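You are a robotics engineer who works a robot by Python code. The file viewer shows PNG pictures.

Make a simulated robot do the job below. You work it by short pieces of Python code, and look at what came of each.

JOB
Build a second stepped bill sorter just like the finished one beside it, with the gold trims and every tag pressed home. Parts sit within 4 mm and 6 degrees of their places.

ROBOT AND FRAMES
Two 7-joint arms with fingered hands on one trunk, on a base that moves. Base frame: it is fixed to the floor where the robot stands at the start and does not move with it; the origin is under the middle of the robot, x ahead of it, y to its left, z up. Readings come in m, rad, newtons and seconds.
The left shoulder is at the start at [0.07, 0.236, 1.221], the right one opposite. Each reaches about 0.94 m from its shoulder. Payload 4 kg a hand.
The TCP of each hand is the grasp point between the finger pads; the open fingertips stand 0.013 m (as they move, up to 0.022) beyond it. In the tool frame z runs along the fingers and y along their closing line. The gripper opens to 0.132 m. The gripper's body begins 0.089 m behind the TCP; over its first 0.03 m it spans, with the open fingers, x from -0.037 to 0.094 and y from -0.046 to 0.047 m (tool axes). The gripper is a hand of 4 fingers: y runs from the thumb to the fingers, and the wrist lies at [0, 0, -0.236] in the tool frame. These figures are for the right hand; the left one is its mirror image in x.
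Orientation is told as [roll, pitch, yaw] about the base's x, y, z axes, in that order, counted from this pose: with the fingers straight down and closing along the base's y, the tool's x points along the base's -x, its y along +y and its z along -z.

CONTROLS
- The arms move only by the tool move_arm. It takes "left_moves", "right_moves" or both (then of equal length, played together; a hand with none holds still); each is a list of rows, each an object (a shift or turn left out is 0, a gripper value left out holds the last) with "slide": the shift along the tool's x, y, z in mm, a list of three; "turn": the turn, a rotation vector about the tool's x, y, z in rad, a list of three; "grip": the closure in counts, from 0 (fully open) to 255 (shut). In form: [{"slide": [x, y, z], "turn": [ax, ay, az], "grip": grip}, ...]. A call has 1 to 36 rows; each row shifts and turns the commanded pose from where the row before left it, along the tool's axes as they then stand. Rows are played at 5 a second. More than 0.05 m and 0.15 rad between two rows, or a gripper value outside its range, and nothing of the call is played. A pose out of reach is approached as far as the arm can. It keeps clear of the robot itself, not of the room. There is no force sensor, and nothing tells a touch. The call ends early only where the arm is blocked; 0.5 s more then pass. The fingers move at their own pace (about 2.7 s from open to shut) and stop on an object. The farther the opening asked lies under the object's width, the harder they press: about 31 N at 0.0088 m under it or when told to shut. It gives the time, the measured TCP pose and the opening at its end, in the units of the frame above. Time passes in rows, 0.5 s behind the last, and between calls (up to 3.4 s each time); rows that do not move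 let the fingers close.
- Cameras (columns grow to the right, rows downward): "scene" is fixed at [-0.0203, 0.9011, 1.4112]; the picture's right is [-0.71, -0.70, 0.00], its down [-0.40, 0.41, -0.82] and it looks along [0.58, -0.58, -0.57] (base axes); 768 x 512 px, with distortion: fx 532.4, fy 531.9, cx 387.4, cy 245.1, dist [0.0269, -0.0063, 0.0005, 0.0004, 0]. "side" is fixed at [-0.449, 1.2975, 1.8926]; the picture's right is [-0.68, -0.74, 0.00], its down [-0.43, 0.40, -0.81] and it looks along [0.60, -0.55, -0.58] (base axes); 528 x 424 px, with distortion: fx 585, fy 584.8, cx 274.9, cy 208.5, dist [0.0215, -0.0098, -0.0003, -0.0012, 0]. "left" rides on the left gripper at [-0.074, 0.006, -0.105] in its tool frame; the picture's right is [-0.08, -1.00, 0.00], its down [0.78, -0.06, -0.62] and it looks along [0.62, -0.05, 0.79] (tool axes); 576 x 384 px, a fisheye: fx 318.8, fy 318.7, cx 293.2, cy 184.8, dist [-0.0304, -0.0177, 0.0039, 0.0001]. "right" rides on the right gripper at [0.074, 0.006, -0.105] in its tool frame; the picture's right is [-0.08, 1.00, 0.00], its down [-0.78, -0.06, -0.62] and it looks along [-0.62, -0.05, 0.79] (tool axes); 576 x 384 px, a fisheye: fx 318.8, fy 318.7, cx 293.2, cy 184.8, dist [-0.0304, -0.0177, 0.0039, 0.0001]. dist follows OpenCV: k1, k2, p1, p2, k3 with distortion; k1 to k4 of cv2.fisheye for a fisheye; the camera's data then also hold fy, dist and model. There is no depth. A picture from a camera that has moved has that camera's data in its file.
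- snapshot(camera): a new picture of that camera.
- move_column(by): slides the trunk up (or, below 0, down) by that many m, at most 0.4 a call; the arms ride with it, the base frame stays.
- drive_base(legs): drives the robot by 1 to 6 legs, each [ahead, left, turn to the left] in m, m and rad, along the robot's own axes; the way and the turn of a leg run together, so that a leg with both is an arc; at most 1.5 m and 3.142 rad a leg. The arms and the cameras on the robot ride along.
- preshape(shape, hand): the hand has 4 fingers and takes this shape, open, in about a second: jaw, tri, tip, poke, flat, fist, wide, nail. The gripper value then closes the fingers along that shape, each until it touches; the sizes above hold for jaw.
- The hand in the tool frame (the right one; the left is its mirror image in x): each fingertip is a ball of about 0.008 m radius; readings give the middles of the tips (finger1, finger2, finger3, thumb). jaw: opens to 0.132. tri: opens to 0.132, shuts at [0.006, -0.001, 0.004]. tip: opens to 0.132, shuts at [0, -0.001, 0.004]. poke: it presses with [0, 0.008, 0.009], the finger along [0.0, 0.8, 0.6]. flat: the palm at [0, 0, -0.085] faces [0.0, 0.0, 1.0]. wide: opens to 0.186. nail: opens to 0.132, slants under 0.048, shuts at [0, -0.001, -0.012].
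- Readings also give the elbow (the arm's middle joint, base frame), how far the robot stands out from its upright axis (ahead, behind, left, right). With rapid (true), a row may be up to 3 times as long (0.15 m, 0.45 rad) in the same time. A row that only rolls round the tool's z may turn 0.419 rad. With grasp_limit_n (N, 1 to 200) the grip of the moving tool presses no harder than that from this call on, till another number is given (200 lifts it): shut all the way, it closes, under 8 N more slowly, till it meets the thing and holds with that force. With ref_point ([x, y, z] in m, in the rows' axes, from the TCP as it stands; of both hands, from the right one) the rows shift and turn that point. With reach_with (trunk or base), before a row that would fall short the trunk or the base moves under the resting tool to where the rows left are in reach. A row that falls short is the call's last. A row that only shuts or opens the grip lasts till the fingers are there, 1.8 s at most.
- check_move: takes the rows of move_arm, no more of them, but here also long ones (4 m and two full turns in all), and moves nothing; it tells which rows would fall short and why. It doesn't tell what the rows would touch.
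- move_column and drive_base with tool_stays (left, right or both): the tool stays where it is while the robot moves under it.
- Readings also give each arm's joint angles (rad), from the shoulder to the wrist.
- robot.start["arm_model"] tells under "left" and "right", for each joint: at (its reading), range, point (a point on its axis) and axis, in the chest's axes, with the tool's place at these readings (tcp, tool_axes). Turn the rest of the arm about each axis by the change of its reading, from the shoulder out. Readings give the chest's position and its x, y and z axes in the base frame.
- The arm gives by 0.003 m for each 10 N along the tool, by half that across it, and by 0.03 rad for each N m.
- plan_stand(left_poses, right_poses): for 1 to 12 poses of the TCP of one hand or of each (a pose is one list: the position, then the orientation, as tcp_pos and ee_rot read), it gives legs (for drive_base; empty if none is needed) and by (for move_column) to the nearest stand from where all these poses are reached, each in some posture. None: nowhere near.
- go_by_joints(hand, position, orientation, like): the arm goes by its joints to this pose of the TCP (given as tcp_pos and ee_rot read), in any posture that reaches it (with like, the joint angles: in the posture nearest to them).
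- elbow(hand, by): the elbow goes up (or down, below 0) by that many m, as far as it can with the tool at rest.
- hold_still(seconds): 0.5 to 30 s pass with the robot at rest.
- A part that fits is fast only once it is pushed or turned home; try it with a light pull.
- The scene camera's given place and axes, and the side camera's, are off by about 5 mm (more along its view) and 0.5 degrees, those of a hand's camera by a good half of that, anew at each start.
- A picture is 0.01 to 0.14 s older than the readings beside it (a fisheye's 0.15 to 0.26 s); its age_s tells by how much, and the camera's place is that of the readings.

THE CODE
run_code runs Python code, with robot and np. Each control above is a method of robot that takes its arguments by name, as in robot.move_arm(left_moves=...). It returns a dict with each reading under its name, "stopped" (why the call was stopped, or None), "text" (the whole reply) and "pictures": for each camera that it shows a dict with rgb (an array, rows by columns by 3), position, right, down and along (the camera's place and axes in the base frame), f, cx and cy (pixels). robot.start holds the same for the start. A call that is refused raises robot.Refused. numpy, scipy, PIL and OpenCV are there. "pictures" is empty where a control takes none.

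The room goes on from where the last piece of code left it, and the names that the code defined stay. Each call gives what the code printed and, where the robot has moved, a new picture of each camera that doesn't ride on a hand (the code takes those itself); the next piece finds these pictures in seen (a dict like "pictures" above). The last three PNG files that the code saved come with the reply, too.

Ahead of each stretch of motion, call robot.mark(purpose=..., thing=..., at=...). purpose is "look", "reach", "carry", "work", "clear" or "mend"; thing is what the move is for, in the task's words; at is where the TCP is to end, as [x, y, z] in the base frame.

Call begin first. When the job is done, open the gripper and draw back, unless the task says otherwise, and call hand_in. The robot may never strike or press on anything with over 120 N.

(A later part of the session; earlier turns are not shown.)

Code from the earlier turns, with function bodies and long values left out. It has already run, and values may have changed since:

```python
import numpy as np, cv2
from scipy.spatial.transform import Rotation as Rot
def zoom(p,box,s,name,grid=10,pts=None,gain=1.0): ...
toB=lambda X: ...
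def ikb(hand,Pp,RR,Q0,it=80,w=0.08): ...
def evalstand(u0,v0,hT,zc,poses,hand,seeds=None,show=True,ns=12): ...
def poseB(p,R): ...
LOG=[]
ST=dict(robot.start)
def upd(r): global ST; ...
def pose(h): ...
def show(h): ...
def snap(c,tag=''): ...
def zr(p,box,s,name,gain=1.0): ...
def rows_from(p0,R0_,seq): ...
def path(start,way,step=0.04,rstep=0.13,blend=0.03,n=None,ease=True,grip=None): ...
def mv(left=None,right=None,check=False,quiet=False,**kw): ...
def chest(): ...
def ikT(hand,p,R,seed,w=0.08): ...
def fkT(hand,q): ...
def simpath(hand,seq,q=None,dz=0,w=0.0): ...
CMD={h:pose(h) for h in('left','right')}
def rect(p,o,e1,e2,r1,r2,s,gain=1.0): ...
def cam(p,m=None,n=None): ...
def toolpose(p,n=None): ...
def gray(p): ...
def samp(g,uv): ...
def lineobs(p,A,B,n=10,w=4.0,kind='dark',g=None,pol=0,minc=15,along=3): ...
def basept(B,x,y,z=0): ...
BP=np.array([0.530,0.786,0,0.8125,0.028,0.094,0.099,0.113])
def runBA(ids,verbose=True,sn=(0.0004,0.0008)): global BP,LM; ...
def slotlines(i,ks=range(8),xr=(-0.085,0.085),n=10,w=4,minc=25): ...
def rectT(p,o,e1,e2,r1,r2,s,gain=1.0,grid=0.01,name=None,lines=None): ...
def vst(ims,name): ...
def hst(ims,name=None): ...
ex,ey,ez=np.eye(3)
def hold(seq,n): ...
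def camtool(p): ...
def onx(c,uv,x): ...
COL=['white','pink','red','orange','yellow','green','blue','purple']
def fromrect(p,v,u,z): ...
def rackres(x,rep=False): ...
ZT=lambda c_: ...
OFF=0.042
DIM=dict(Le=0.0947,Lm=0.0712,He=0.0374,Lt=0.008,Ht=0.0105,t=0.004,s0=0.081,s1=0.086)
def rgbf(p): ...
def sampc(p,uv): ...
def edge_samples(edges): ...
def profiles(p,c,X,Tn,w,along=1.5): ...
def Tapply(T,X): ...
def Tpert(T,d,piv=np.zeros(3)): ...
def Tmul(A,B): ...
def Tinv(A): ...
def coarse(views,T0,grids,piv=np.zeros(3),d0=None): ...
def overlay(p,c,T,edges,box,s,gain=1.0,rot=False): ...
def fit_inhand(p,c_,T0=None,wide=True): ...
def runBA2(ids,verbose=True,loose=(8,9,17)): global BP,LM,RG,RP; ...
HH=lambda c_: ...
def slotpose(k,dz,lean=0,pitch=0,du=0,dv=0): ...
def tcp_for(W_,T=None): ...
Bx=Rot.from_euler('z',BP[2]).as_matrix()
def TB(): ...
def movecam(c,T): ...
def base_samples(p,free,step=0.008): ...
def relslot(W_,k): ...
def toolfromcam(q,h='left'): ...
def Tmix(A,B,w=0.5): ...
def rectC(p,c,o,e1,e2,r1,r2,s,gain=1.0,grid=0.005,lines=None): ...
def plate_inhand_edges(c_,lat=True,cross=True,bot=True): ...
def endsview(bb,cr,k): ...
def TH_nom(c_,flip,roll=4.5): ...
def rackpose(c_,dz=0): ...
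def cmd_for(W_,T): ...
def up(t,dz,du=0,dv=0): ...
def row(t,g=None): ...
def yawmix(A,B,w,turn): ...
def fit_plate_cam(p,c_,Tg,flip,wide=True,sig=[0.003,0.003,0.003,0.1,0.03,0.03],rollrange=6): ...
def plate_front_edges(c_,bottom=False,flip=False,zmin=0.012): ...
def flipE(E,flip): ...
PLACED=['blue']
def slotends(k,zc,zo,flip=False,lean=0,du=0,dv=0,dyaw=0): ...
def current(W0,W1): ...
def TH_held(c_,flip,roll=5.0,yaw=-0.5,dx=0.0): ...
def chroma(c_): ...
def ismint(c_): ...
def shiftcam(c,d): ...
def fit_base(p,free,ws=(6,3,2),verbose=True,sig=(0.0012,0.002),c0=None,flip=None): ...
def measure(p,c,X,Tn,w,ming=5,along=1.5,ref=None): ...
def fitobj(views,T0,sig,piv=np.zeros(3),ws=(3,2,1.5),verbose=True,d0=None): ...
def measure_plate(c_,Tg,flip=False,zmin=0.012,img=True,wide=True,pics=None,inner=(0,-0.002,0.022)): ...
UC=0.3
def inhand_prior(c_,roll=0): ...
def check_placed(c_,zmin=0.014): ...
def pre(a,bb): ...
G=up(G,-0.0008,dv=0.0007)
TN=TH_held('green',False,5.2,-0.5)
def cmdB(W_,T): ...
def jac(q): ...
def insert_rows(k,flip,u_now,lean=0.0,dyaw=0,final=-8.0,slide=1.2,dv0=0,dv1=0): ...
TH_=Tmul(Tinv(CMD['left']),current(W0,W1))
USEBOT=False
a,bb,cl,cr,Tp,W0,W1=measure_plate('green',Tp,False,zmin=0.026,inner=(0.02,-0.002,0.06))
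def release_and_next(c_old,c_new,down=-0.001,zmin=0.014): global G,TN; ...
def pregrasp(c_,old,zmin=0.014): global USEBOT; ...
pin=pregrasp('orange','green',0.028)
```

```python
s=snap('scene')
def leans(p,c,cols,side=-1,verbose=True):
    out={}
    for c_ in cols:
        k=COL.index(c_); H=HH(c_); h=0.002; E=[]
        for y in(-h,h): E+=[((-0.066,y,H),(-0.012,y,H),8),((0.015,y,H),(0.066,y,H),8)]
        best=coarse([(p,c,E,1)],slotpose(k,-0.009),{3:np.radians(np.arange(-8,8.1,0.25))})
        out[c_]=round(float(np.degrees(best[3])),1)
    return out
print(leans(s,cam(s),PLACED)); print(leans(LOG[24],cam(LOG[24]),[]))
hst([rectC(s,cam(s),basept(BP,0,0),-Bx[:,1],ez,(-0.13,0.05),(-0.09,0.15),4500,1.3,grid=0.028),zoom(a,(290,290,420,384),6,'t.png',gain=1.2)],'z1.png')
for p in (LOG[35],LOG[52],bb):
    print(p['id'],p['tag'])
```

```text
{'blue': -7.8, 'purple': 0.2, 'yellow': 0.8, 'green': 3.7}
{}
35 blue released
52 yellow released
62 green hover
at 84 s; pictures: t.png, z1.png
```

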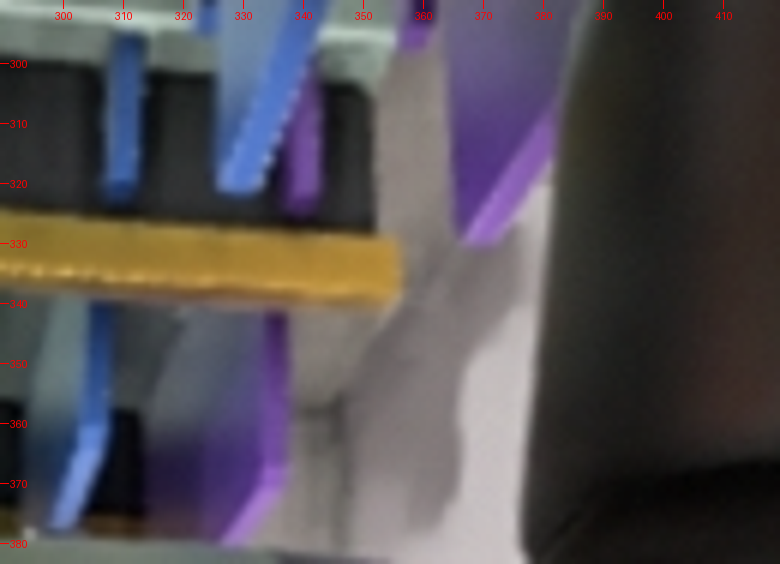

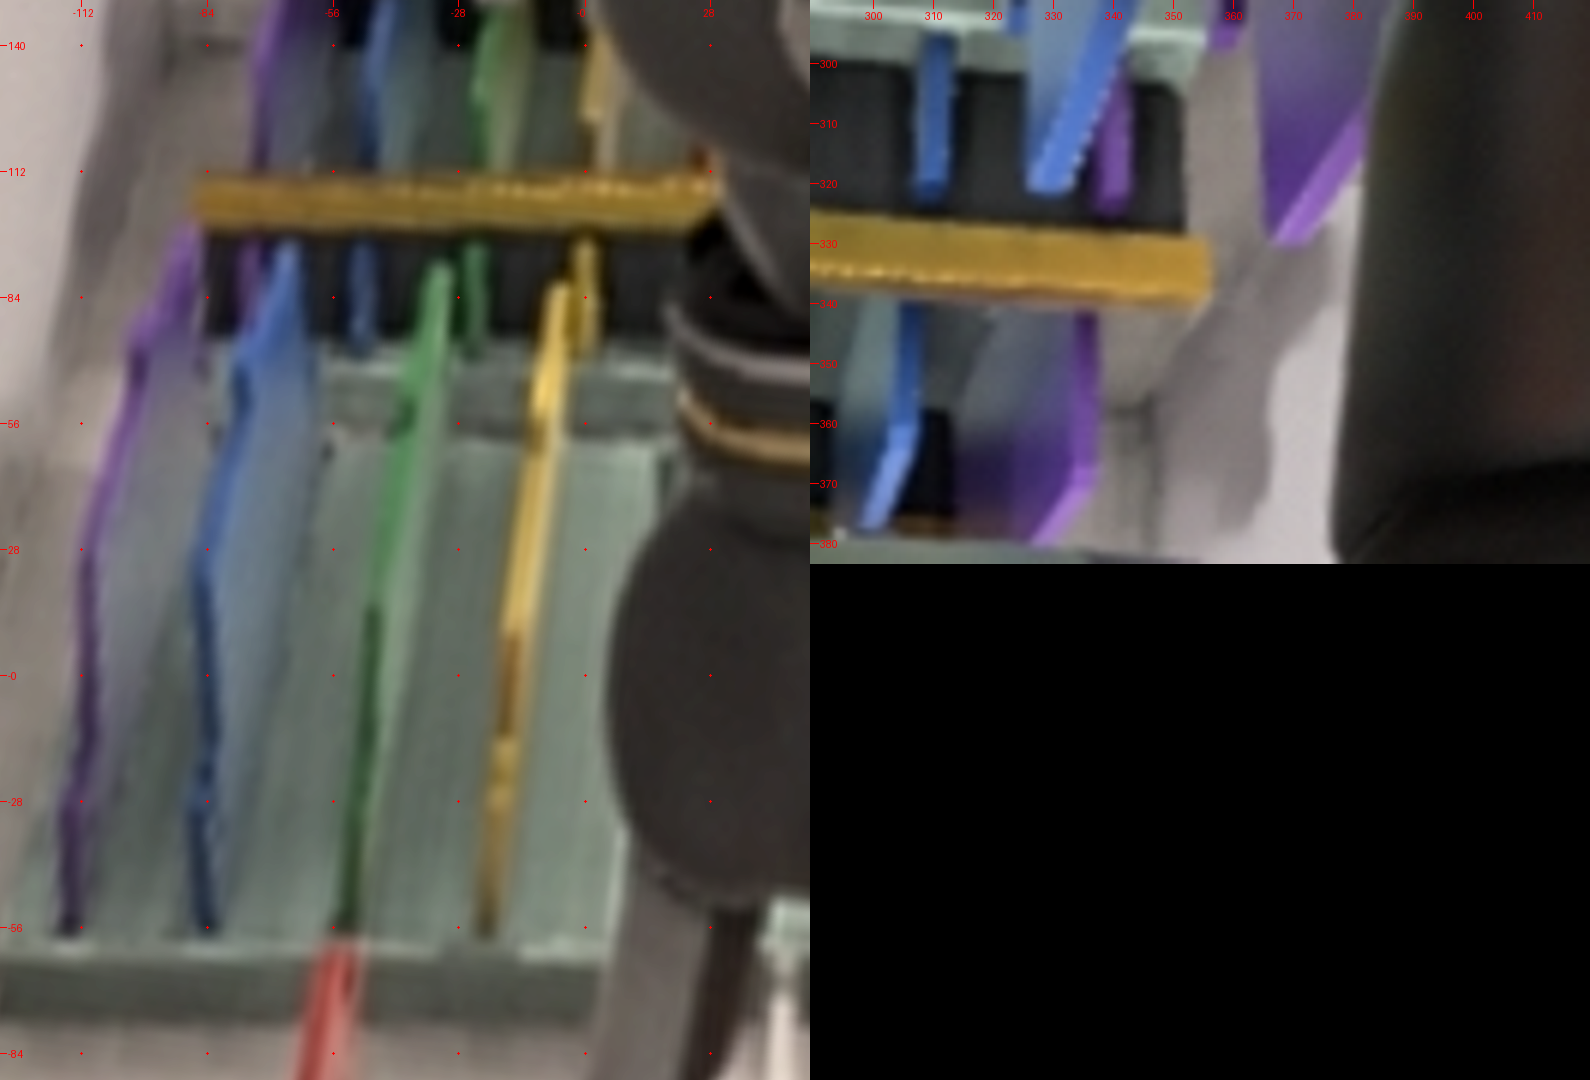

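```python
def ear_edges(c_,s=-1,main=True):
    h=0.002; He=DIM['He']; Le=DIM['Le']; H=HH(c_); E=[]
    for y in(-h,h):
        E+=[((s*0.088,y,He),(s*0.094,y,He),4)]
        if main: E+=[((s*0.066,y,H),(s*0.04,y,H),8)]
    return E
def fit_lean(p,c,c_,s=-1,main=True):
    k=COL.index(c_); E=ear_edges(c_,s,main); T0=slotpose(k,-0.0088,du=0.0003); piv=np.array([0,0,0.0045])
    d=coarse([(p,c,E,1)],T0,{3:np.radians(np.arange(-7,7.1,0.2))},piv)
    T=fitobj([(p,c,E,0.5)],T0,[0.0005,0.0003,0.0005,0.1,0.002,0.002],piv,ws=(1.5,1.5),d0=d,verbose=False)
    Tr=Tmul(Tinv(slotpose(k,0)),T); e=Tapply(Tr,np.array([s*0.09,0,DIM['He']]))
    return T,E,round(float(np.degrees(Rot.from_matrix(Tr[1]).as_rotvec()[0])),1),round(e[1]*1000,1)
ims=[]
for i in (55,59,61):
    p=LOG[i]; c=fit_base(p,[0,1,2,3],flip=False,verbose=False); R_=[fit_lean(p,c,c_) for c_ in('yellow','blue','purple')]
    print(i,[r_[2:] for r_ in R_]); ims.append(overlay(p,c,[r_[0] for r_ in R_],[r_[1] for r_ in R_],(190,0,480,150),4,1.4))
vst(ims,'z1.png')
```

```text
55 [(-0.2, np.float64(0.1)), (2.6, np.float64(-1.7)), (0.0, np.float64(0.0))]
59 [(-0.3, np.float64(0.4)), (2.5, np.float64(-1.3)), (-0.5, np.float64(0.5))]
61 [(-0.9, np.float64(0.4)), (-1.0, np.float64(0.7)), (-0.4, np.float64(0.4))]
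at 84 s; pictures: z1.png
```

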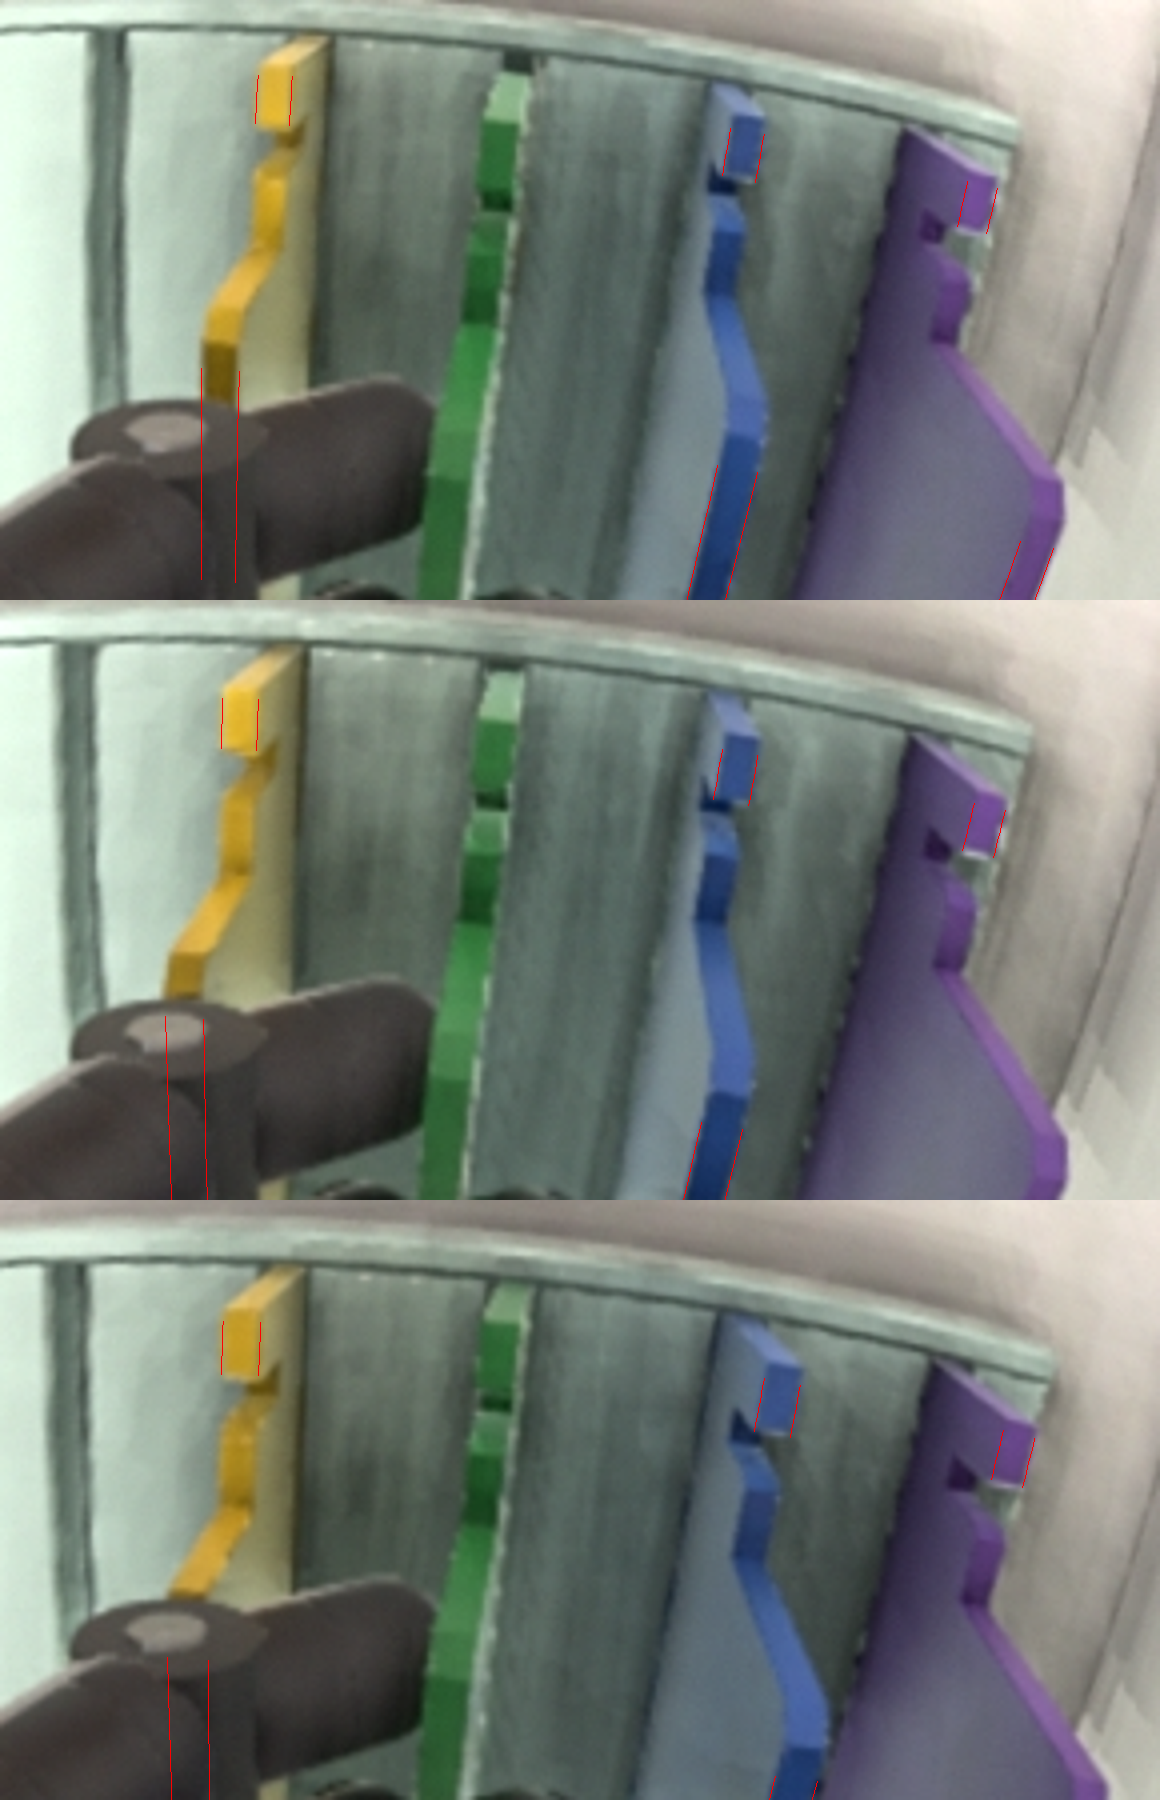

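```python
p37=LOG[37]; p45=LOG[45]
zoom(p37,(190,265,410,350),7,'z1.png',gain=1.6)
vst([rectT(p,(u_,0,0),ey,ez,(0.66,0.91),(0.795,0.85),6000,1.7) for p,u_ in((p37,0.098),(p45,0.098))]+[rectT(LOG[0],(0.063,0,0),ey,ez,(0.66,0.91),(0.795,0.85),6000,1.7)],'z2.png')
```

```text
at 84 s; pictures: z1.png, z2.png
```

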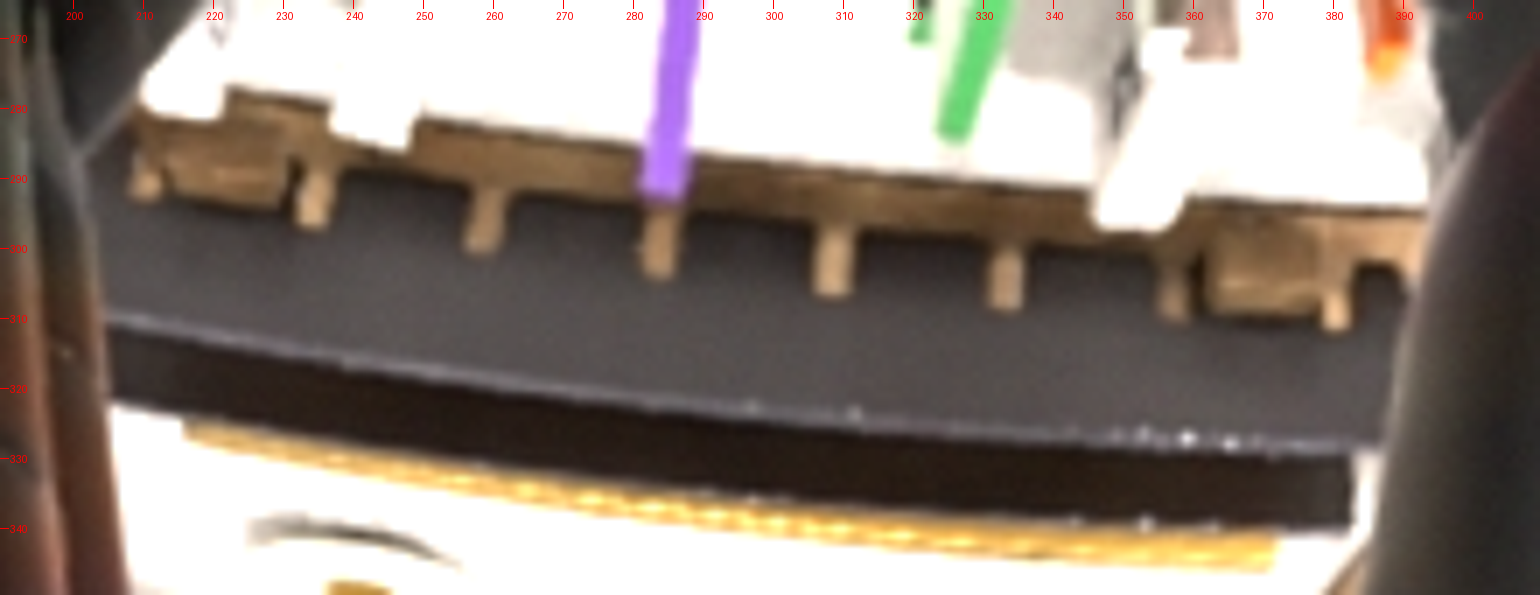

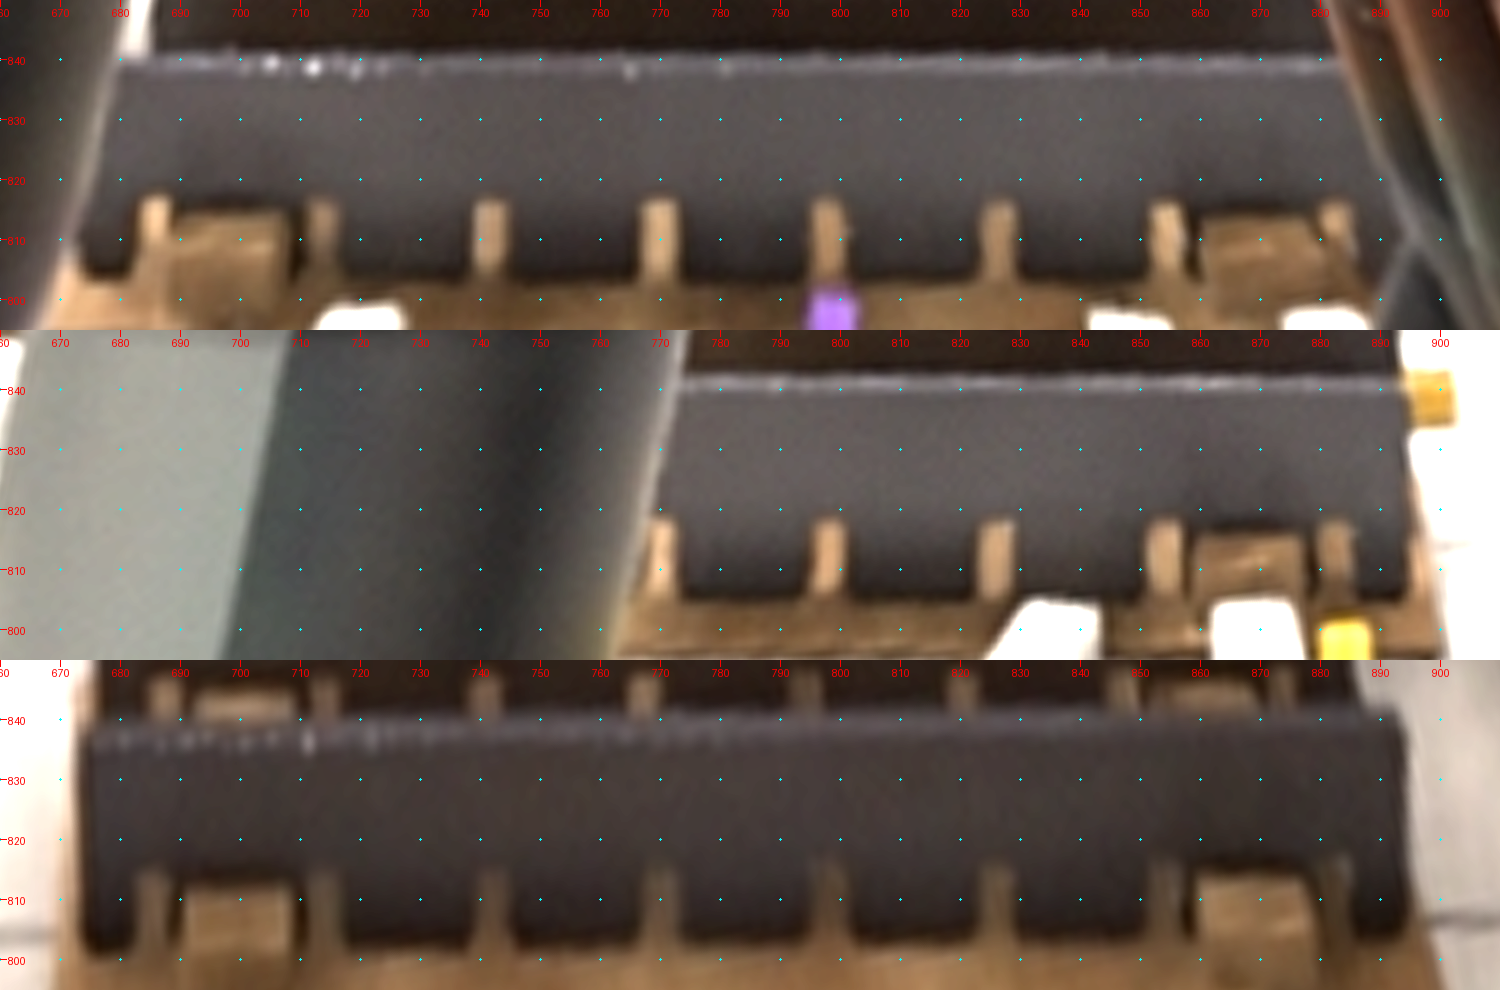

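```python
def grip_and_carry(c_,lift,pin):
    global G,TN
    k=COL.index(c_)
    G=up(G,float(np.clip(0.0035-pin[2],-0.002,0.002))*0.7,dv=float(np.clip(-(pin[1]+0.0009),-0.002,0.002)))
    mv(left=[row(G),row(G,255)],grasp_limit_n=20,quiet=True); print('gap',ST['left_finger_gap'])
    TN=TH_held(c_,False,5.6,-0.2); TN=Tpert(TN,np.array([0,0,0,0,np.radians(0.6),0]),np.array([-OFF,0,HH(c_)-0.005])); TN=(TN[0]+[0,0,-0.0005],TN[1])
    robot.mark(purpose='carry',thing=c_+' divider',at=list(toB(cmdB(slotpose(k,-0.009),TN)[0])))
    hov=cmdB(slotends(k,5,8.5,False,lean=2.0,du=UC+1),TN)
    seq=[row(up(G,0.005)),row(up(G,0.018))]+path(up(G,0.018),lift(G,hov)+[up(hov,0.016)],step=0.035,blend=0.015,ease=False)+[row(up(hov,0.005)),row(hov),row(hov)]
    mv(left=seq)
grip_and_carry('orange',lambda G,hov:[up(G,0.060,du=0.02),up(hov,0.042,du=-0.05,dv=-0.003)],pin)
```

```text
gap 0.0006
left T [0.4901 0.7701 0.8731] rpyT [  3.78   1.66 179.56] gap 0.0006 q [1.702, 0.506, -2.033, 1.573, -1.145, 0.178, -0.07] elb [0.23 0.71 1.3 ]
   err mm [ 0.1 -0.2 -0.9] deg [-0.18  0.01 -0.02] rows 13 t 87.9
at 88 s; pictures: scene, side
```

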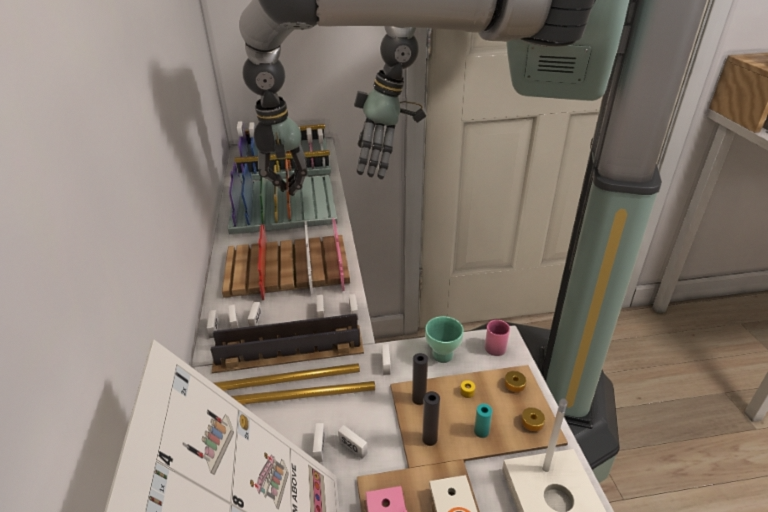

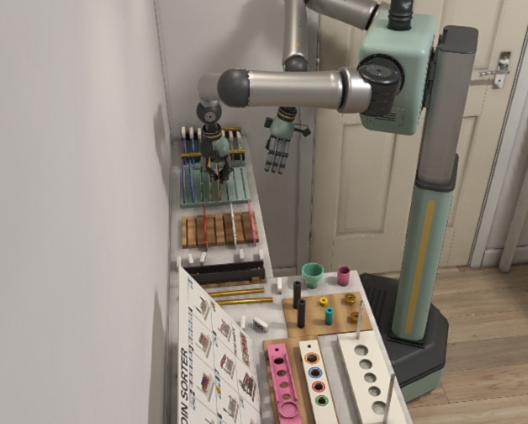

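```python
USEBOT=True
a,bb,cl,cr,Tp,W0,W1=measure_plate('orange',TN,False)
```

```text
base in pic 66 d [-0.29  1.67 -0.5   1.47 -0.36  0.38] {0: (44, 0.07, 0.5), 1: (10, -0.24, 0.36), 3: (17, 0.0, 0.23)}
 base in pic 67 d [ 0.07  0.5   0.4  -0.24 -0.03  0.28] {2: (36, 0.05, 0.21), 3: (14, 0.01, 0.23)}
 pic 66 res [-0.2, 0.2, 0.1, -0.4, 0.6, -0.6, 0.0, 1.0, 0.0, 0.2, -1.0, -0.0, 0.1, -0.1] rms 0.56
 in hand: origin [41.9 -6.8 52.8] rot [ 6.41  0.69 -0.12]
 plate vs slot 3 : near end [0.62 0.02 7.33] far end [ 0.59 -0.3  10.33] rot [ 2.4  -0.91 -0.08]
 tool seen - cmd [ 0.59 -2.04  1.02]
 pic 66 res [-0.3, 0.3, -0.1, -0.4, 1.0, -0.2, 0.0, 1.0] rms 0.62
 pic 67 res [0.2, 0.6, 0.1, -0.0, -1.4, None, 0.1, -0.1, -0.8] rms 0.49
 plate vs slot 3 : near end [ 2.05 -0.21  4.74] far end [ 1.94 -0.53 11.21] rot [ 2.19 -1.96 -0.06]
at 88 s; pictures: z1.png
```

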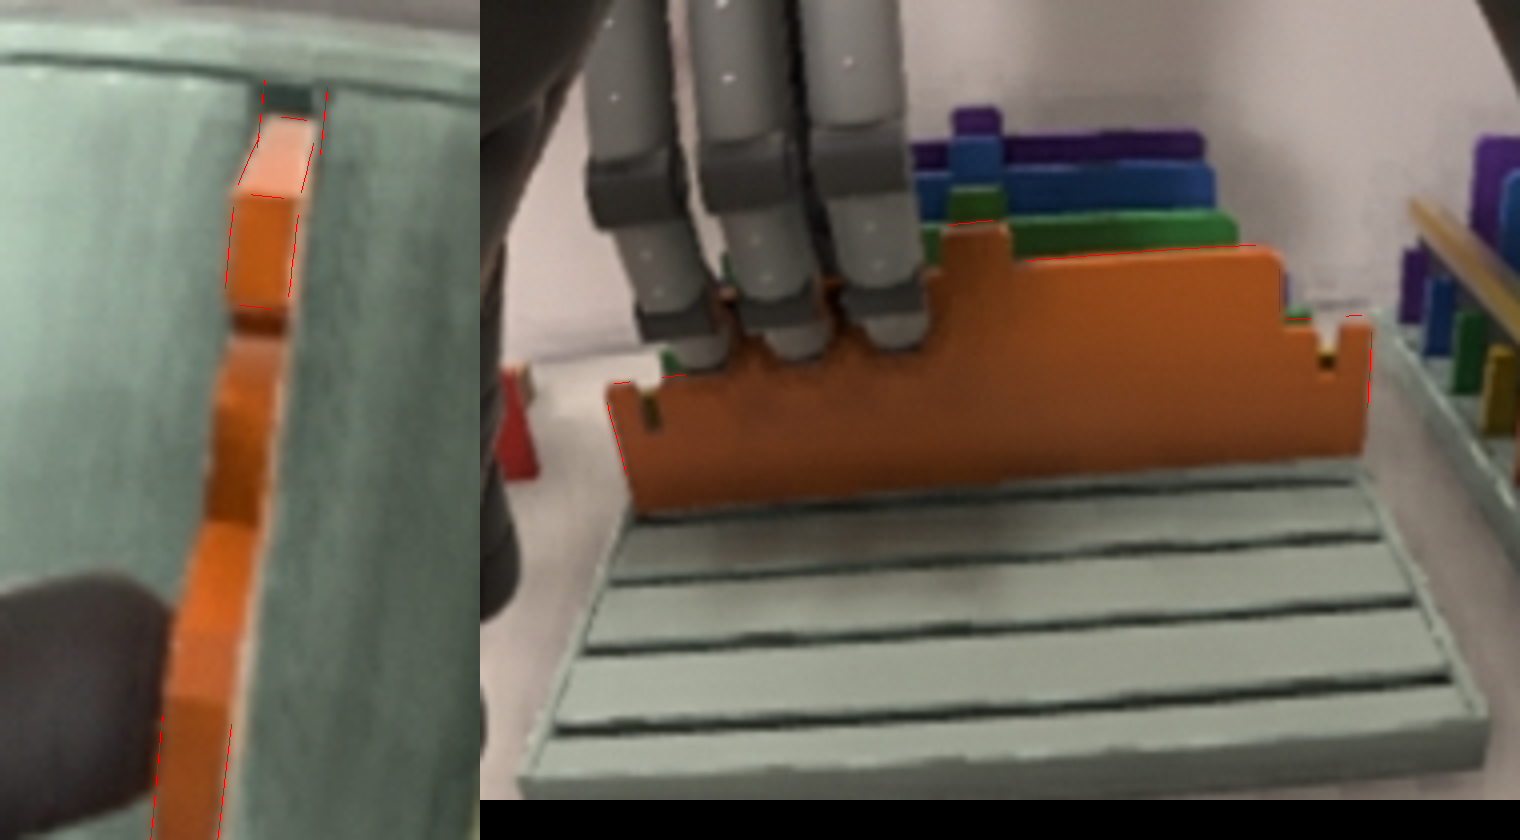

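```python
_pfe=plate_front_edges
BOTV=[True]
def plate_front_edges(c_,bottom=False,flip=False,zmin=0.012):
    E=_pfe(c_,False,flip,zmin)
    if BOTV[0] and USEBOT: E=E+[((-0.09,-0.002,0),(0.0,-0.002,0),20),((0,-0.002,0),(0.09,-0.002,0),20)]
    return E
a,bb,cl,cr,Tp,W0,W1=measure_plate('orange',Tp,False,pics=(a,bb))
```

```text
base in pic 66 d [-0.29  1.67 -0.5   1.47 -0.36  0.38] {0: (44, 0.07, 0.5), 1: (10, -0.24, 0.36), 3: (17, 0.0, 0.23)}
 base in pic 67 d [ 0.07  0.5   0.4  -0.24 -0.03  0.28] {2: (36, 0.05, 0.21), 3: (14, 0.01, 0.23)}
 pic 66 res [-0.2, 0.2, 0.1, -0.4, 0.6, -0.6, 0.0, 1.0, 0.0, 0.2, -1.0, -0.0, 0.1, -0.1] rms 0.56
 in hand: origin [41.9 -6.8 52.8] rot [ 6.41  0.69 -0.12]
 plate vs slot 3 : near end [0.62 0.02 7.33] far end [ 0.59 -0.3  10.33] rot [ 2.4  -0.91 -0.08]
 tool seen - cmd [ 0.59 -2.04  1.02]
 pic 66 res [0.1, 0.5, -0.2, -0.1, 1.3, -0.2, 0.1, 1.0] rms 0.61
 pic 67 res [0.1, 0.6, 0.1, 0.2, 0.3, -0.6, 1.0, 0.7, -0.6, -0.4, -0.1] rms 0.65
 plate vs slot 3 : near end [ 1.81 -0.63  4.82] far end [ 1.75 -1.49  9.5 ] rot [ 1.55 -1.42 -0.24]
at 88 s; pictures: z1.png
```

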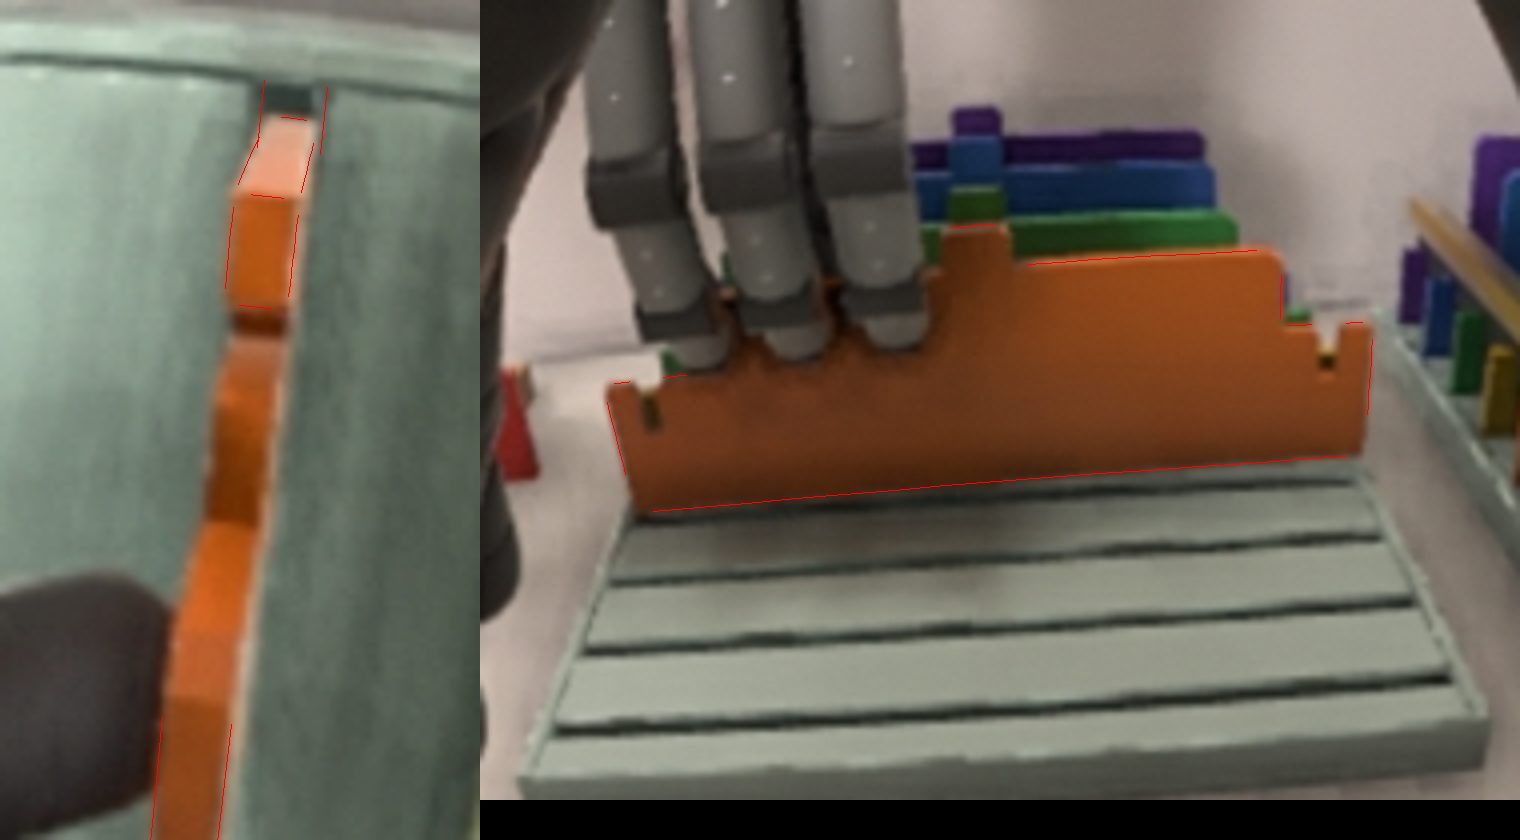

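```python
def current(W0,W1,k):
    S_=slotpose(k,0); A=Tmul(Tinv(S_),W0); B=Tmul(Tinv(S_),W1)
    ra=Rot.from_matrix(A[1]).as_rotvec(); rb=Rot.from_matrix(B[1]).as_rotvec()
    return Tmul(S_,(np.array([B[0][0],A[0][1]*0.85+B[0][1]*0.15,B[0][2]]),Rot.from_rotvec([ra[0],rb[1],ra[2]]).as_matrix()))
def state(Wc,k):
    Tr=Tmul(Tinv(slotpose(k,0)),Wc); e=Tapply(Tr,np.array([[-0.0947,0,0],[0.0947,0,0]]))*1000; rv=np.degrees(Rot.from_matrix(Tr[1]).as_rotvec())
    return dict(u=Tr[0][0]*1000,zn=e[0,2],zf=e[1,2],vn=e[0,1],vf=e[1,1],lean=rv[0],yaw=rv[2])
def straight_in(k,Wc,dv=0.0,final=-6.5):
    global TH_
    s_=state(Wc,k); print({n:round(float(x),2) for n,x in s_.items()}); TH_=Tmul(Tinv(CMD['left']),Wc); t=CMD['left']
    drop=s_['zn']+3.2
    seq=[row(up(t,-0.001*min(drop*0.35,s_['zn']-1.5),dv=dv/1000)),row(up(t,-0.001*(s_['zn']+0.5),dv=dv/1000)),row(up(t,-0.001*drop,dv=dv/1000))]
    zf=max(s_['zf']-drop,2.0); L=s_['lean']; y=s_['yaw']*0.5
    for zc,zo,du in[(-3.8,zf,UC-1.4),(-4.4,-0.5,UC-1.4),(-5.2,-3.8,UC-1.1),(final,final,UC-0.6)]:
        seq.append(row(tcp_for(slotends(k,zc,zo,False,lean=L,du=du,dyaw=y))))
    mv(left=seq)
straight_in(3,current(W0,W1,3))
```

```text
{'u': 1.78, 'zn': 4.82, 'zf': 9.5, 'vn': -0.1, 'vf': -0.46, 'lean': 2.4, 'yaw': -0.08}
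left T [0.489  0.7707 0.8624] rpyT [  3.67   0.29 179.56] gap 0.0012 q [1.682, 0.482, -2.046, 1.543, -1.148, 0.171, -0.075] elb [0.23 0.71 1.29]
   err mm [-0.3  0.2  1. ] deg [-0.07 -0.04 -0.08] rows 7 t 89.6
at 90 s; pictures: scene, side
```

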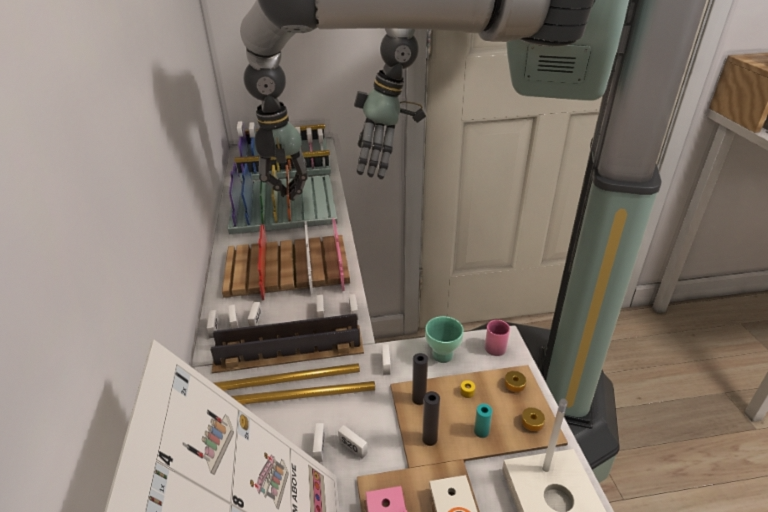

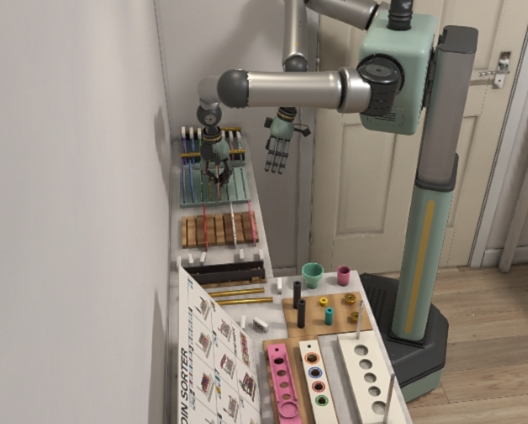

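```python
USEBOT=False
a,bb,cl,cr,Tp,W0,W1=measure_plate('orange',Tp,False,zmin=0.014)
```

```text
base in pic 68 d [-0.53  0.65  0.4  12.46 -1.83 -0.03] {0: (43, 0.04, 0.58), 1: (9, 0.03, 0.17), 3: (19, -0.02, 0.11)}
 base in pic 69 d [-0.38  0.17  0.95 -0.11 -0.33  0.19] {2: (34, 0.05, 0.19), 3: (13, 0.09, 0.13)}
 pic 68 res [-0.1, 0.1, -0.1, -0.1, 1.3, -0.4, 0.1, 0.5, 0.2, -1.2, -0.0, 0.3, -0.2] rms 0.56
 in hand: origin [42.2 -6.8 52.5] rot [6.29 0.3  0.03]
 plate vs slot 3 : near end [-1.27 -0.36 -4.95] far end [-1.28 -0.88 -7.47] rot [ 2.27  0.76 -0.17]
 tool seen - cmd [ 0.97 -2.53 -0.21]
 pic 68 res [-0.5, 0.2, 0.0, -0.3, 1.3, -0.2, -0.0, 0.6] rms 0.53
 pic 69 res [0.0, 0.9, -0.0, 0.2, -1.0, None, 0.2, -0.1, -0.7] rms 0.44
 plate vs slot 3 : near end [ 0.18 -0.3  -6.32] far end [ 0.14 -0.34 -2.49] rot [ 2.44 -1.16  0.02]
at 90 s; pictures: z1.png
```

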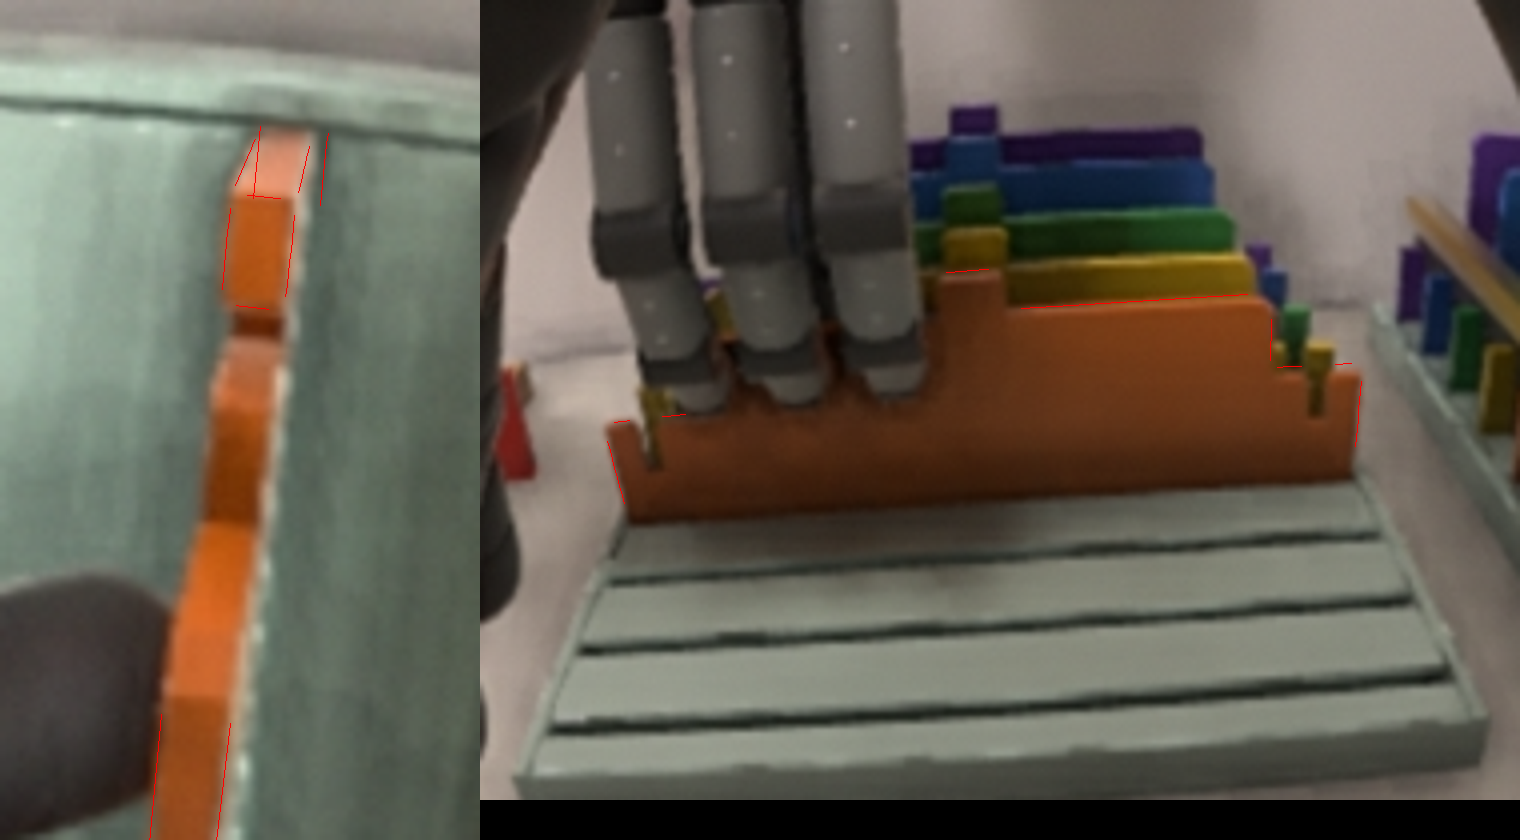

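```python
release_and_next('orange','red')
```

```text
left T [0.2518 0.8247 0.8528] rpyT [  5.16   0.11 179.5 ] gap 0.0087 q [1.761, 0.983, -2.192, 1.599, -1.148, 0.166, -0.539] elb [0.06 0.67 1.29]
   err mm [-2.5 -0.4 -1.2] deg [ 0.14 -0.12 -0.08] rows 10 t 95.2
at 95 s; pictures: scene, side
```

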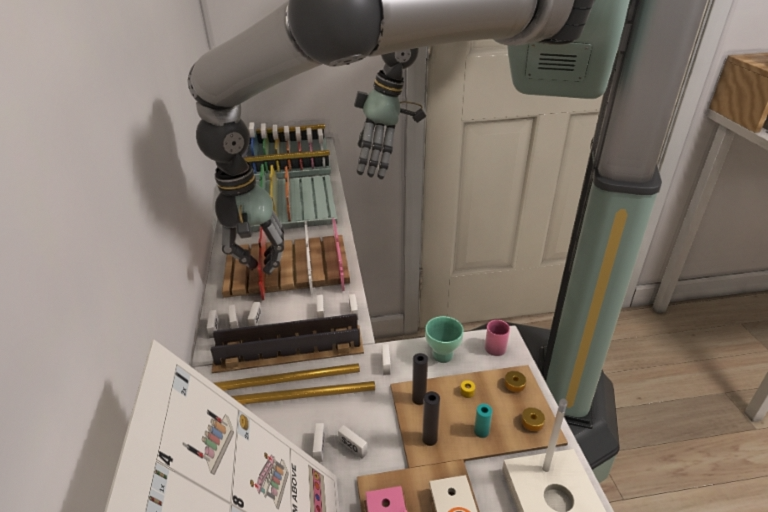

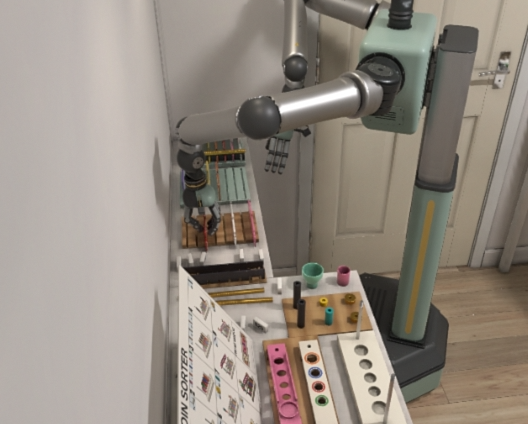

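```python
USEBOT=False
pin=pregrasp('red','orange')
```

```text
plate vs slot 3 : near end [-0.15 -0.14 -8.05] far end [-0.15 -0.14 -7.85] rot [ 0.   -0.06  0.  ]
 pic 71 res [0.3, -0.1, -0.2, -0.3, 0.2, -0.5, 0.8, -0.2, -0.2, -0.1, 0.7, 0.5, -0.0, -0.2] rms 0.55
 in hand: origin [44.  -5.6 47.1] rot [5.33 0.31 0.14]
nominal [42.  -5.  49.3] pinch [ 2.3 -1.3  2.1]
at 95 s; pictures: z1.png
```

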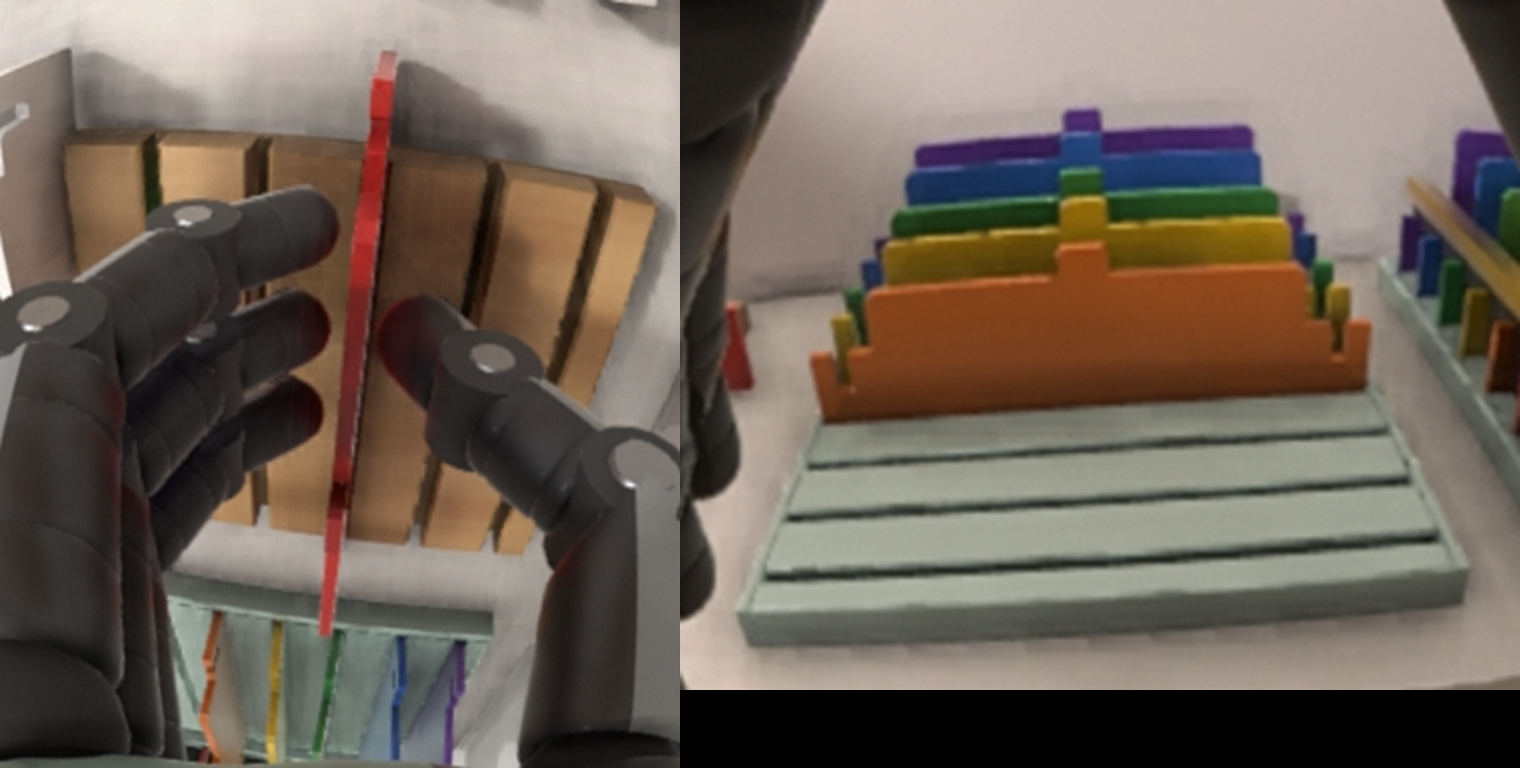

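```python
import inspect
print(DIM); print([ (c,round(HH(c),4), round(ZT(c),4)) for c in COL])
for c in ['red','pink','white']: print(c, rackpose(c)[0])
```

```text
{'Le': 0.0947, 'Lm': 0.0705, 'He': 0.036, 'Lt': 0.0073, 'Ht': 0.0108, 't': 0.004, 's0': 0.082, 's1': 0.0873}
[('white', 0.0409, 0.8477), ('pink', 0.046, 0.8528), ('red', 0.051, 0.8578), ('orange', 0.0561, 0.8629), ('yellow', 0.0612, 0.8679), ('green', 0.0663, 0.873), ('blue', 0.0713, 0.878), ('purple', 0.0764, 0.8831)]
red [0.2967 0.8239 0.8055]
pink [0.2967 0.6839 0.8055]
white [0.2967 0.7398 0.8055]
at 95 s; pictures: none, as the robot has not moved
```

```python
robot.mark(purpose='reach',thing='red divider',at=list(toB(G[0])))
grip_and_carry('red', lambda G,hov:[up(G,0.062), (np.array([G[0][0]+0.025,0.748,G[0][2]+0.062]),hov[1]), up(hov,0.042,du=-0.06,dv=-0.002)], pin)
```

```text
gap 0.0002
left T [0.4886 0.7424 0.8689] rpyT [  3.78   1.6  179.39] gap 0.0002 q [1.689, 0.517, -2.037, 1.665, -1.129, 0.127, 0.002] elb [0.22 0.71 1.3 ]
   err mm [-1.2  0.  -0. ] deg [-0.18  0.06 -0.19] rows 15 t 99.5
at 99 s; pictures: scene, side
```

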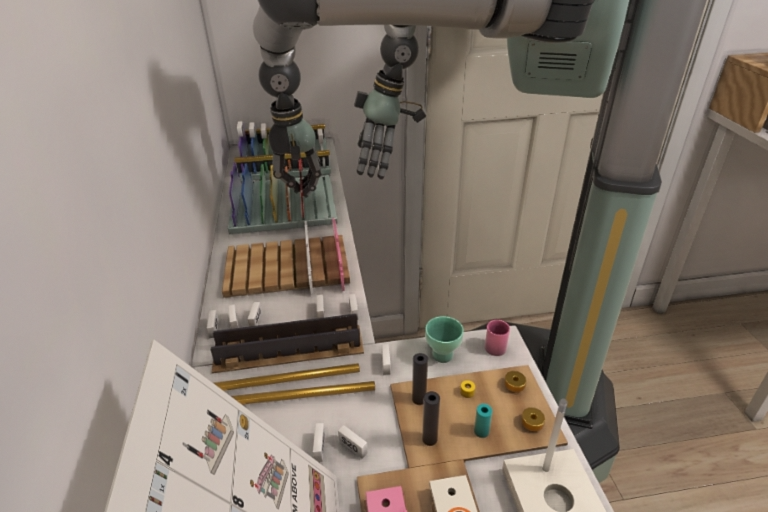

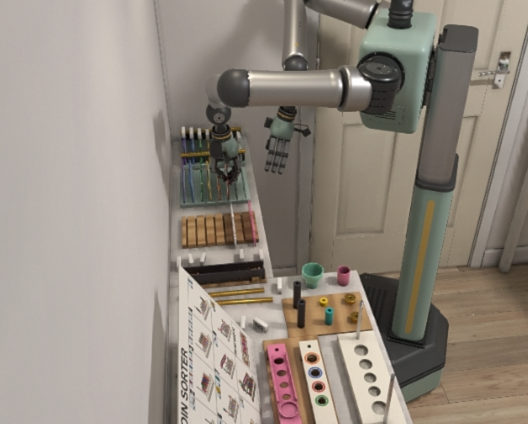

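```python
USEBOT=True; a,bb,cl,cr,Tp,W0,W1=measure_plate('red',TN,False)
print(state(current(W0,W1,2),2))
```

```text
base in pic 72 d [-0.06  5.05  1.12 33.29  0.11 -0.05] {0: (34, -0.12, 0.59), 1: (8, 0.06, 0.35), 3: (19, -0.0, 0.22)}
 base in pic 73 d [ 0.21  0.2   0.74 -0.17  0.14  0.06] {2: (24, 0.07, 0.11), 3: (9, -0.03, 0.19)}
 pic 72 res [-0.3, 0.4, 0.2, -0.0, 0.4, -0.7, 0.1, 0.7, 0.0, 0.1, -1.5, -0.1, 0.5, -0.3] rms 0.63
 in hand: origin [44.1 -5.3 46.9] rot [ 6.42  0.03 -0.55]
 plate vs slot 2 : near end [0.6  0.35 8.51] far end [ 0.57 -2.23  6.99] rot [ 2.35  0.44 -0.79]
 tool seen - cmd [ 0.05 -1.62  0.47]
 pic 72 res [-0.5, 0.3, -0.0, -0.1, 0.6, -0.3, 0.3, 0.7] rms 0.63
 pic 73 res [0.4, None, -0.3, -0.0, -0.5, 0.2, -0.2, -0.4, -0.6, -0.1, 0.1] rms 0.39
 plate vs slot 2 : near end [2.16 0.54 3.14] far end [ 2.07 -1.8   8.43] rot [ 2.75 -1.62 -0.67]
{'u': np.float64(2.111231685738457), 'zn': np.float64(3.1427064122954627), 'zf': np.float64(8.427959255890523), 'vn': np.float64(0.4656457053491903), 'vf': np.float64(-2.2553289630860642), 'lean': np.float64(2.3508231053659), 'yaw': np.float64(-0.7903390444559454)}
at 99 s; pictures: z1.png
```

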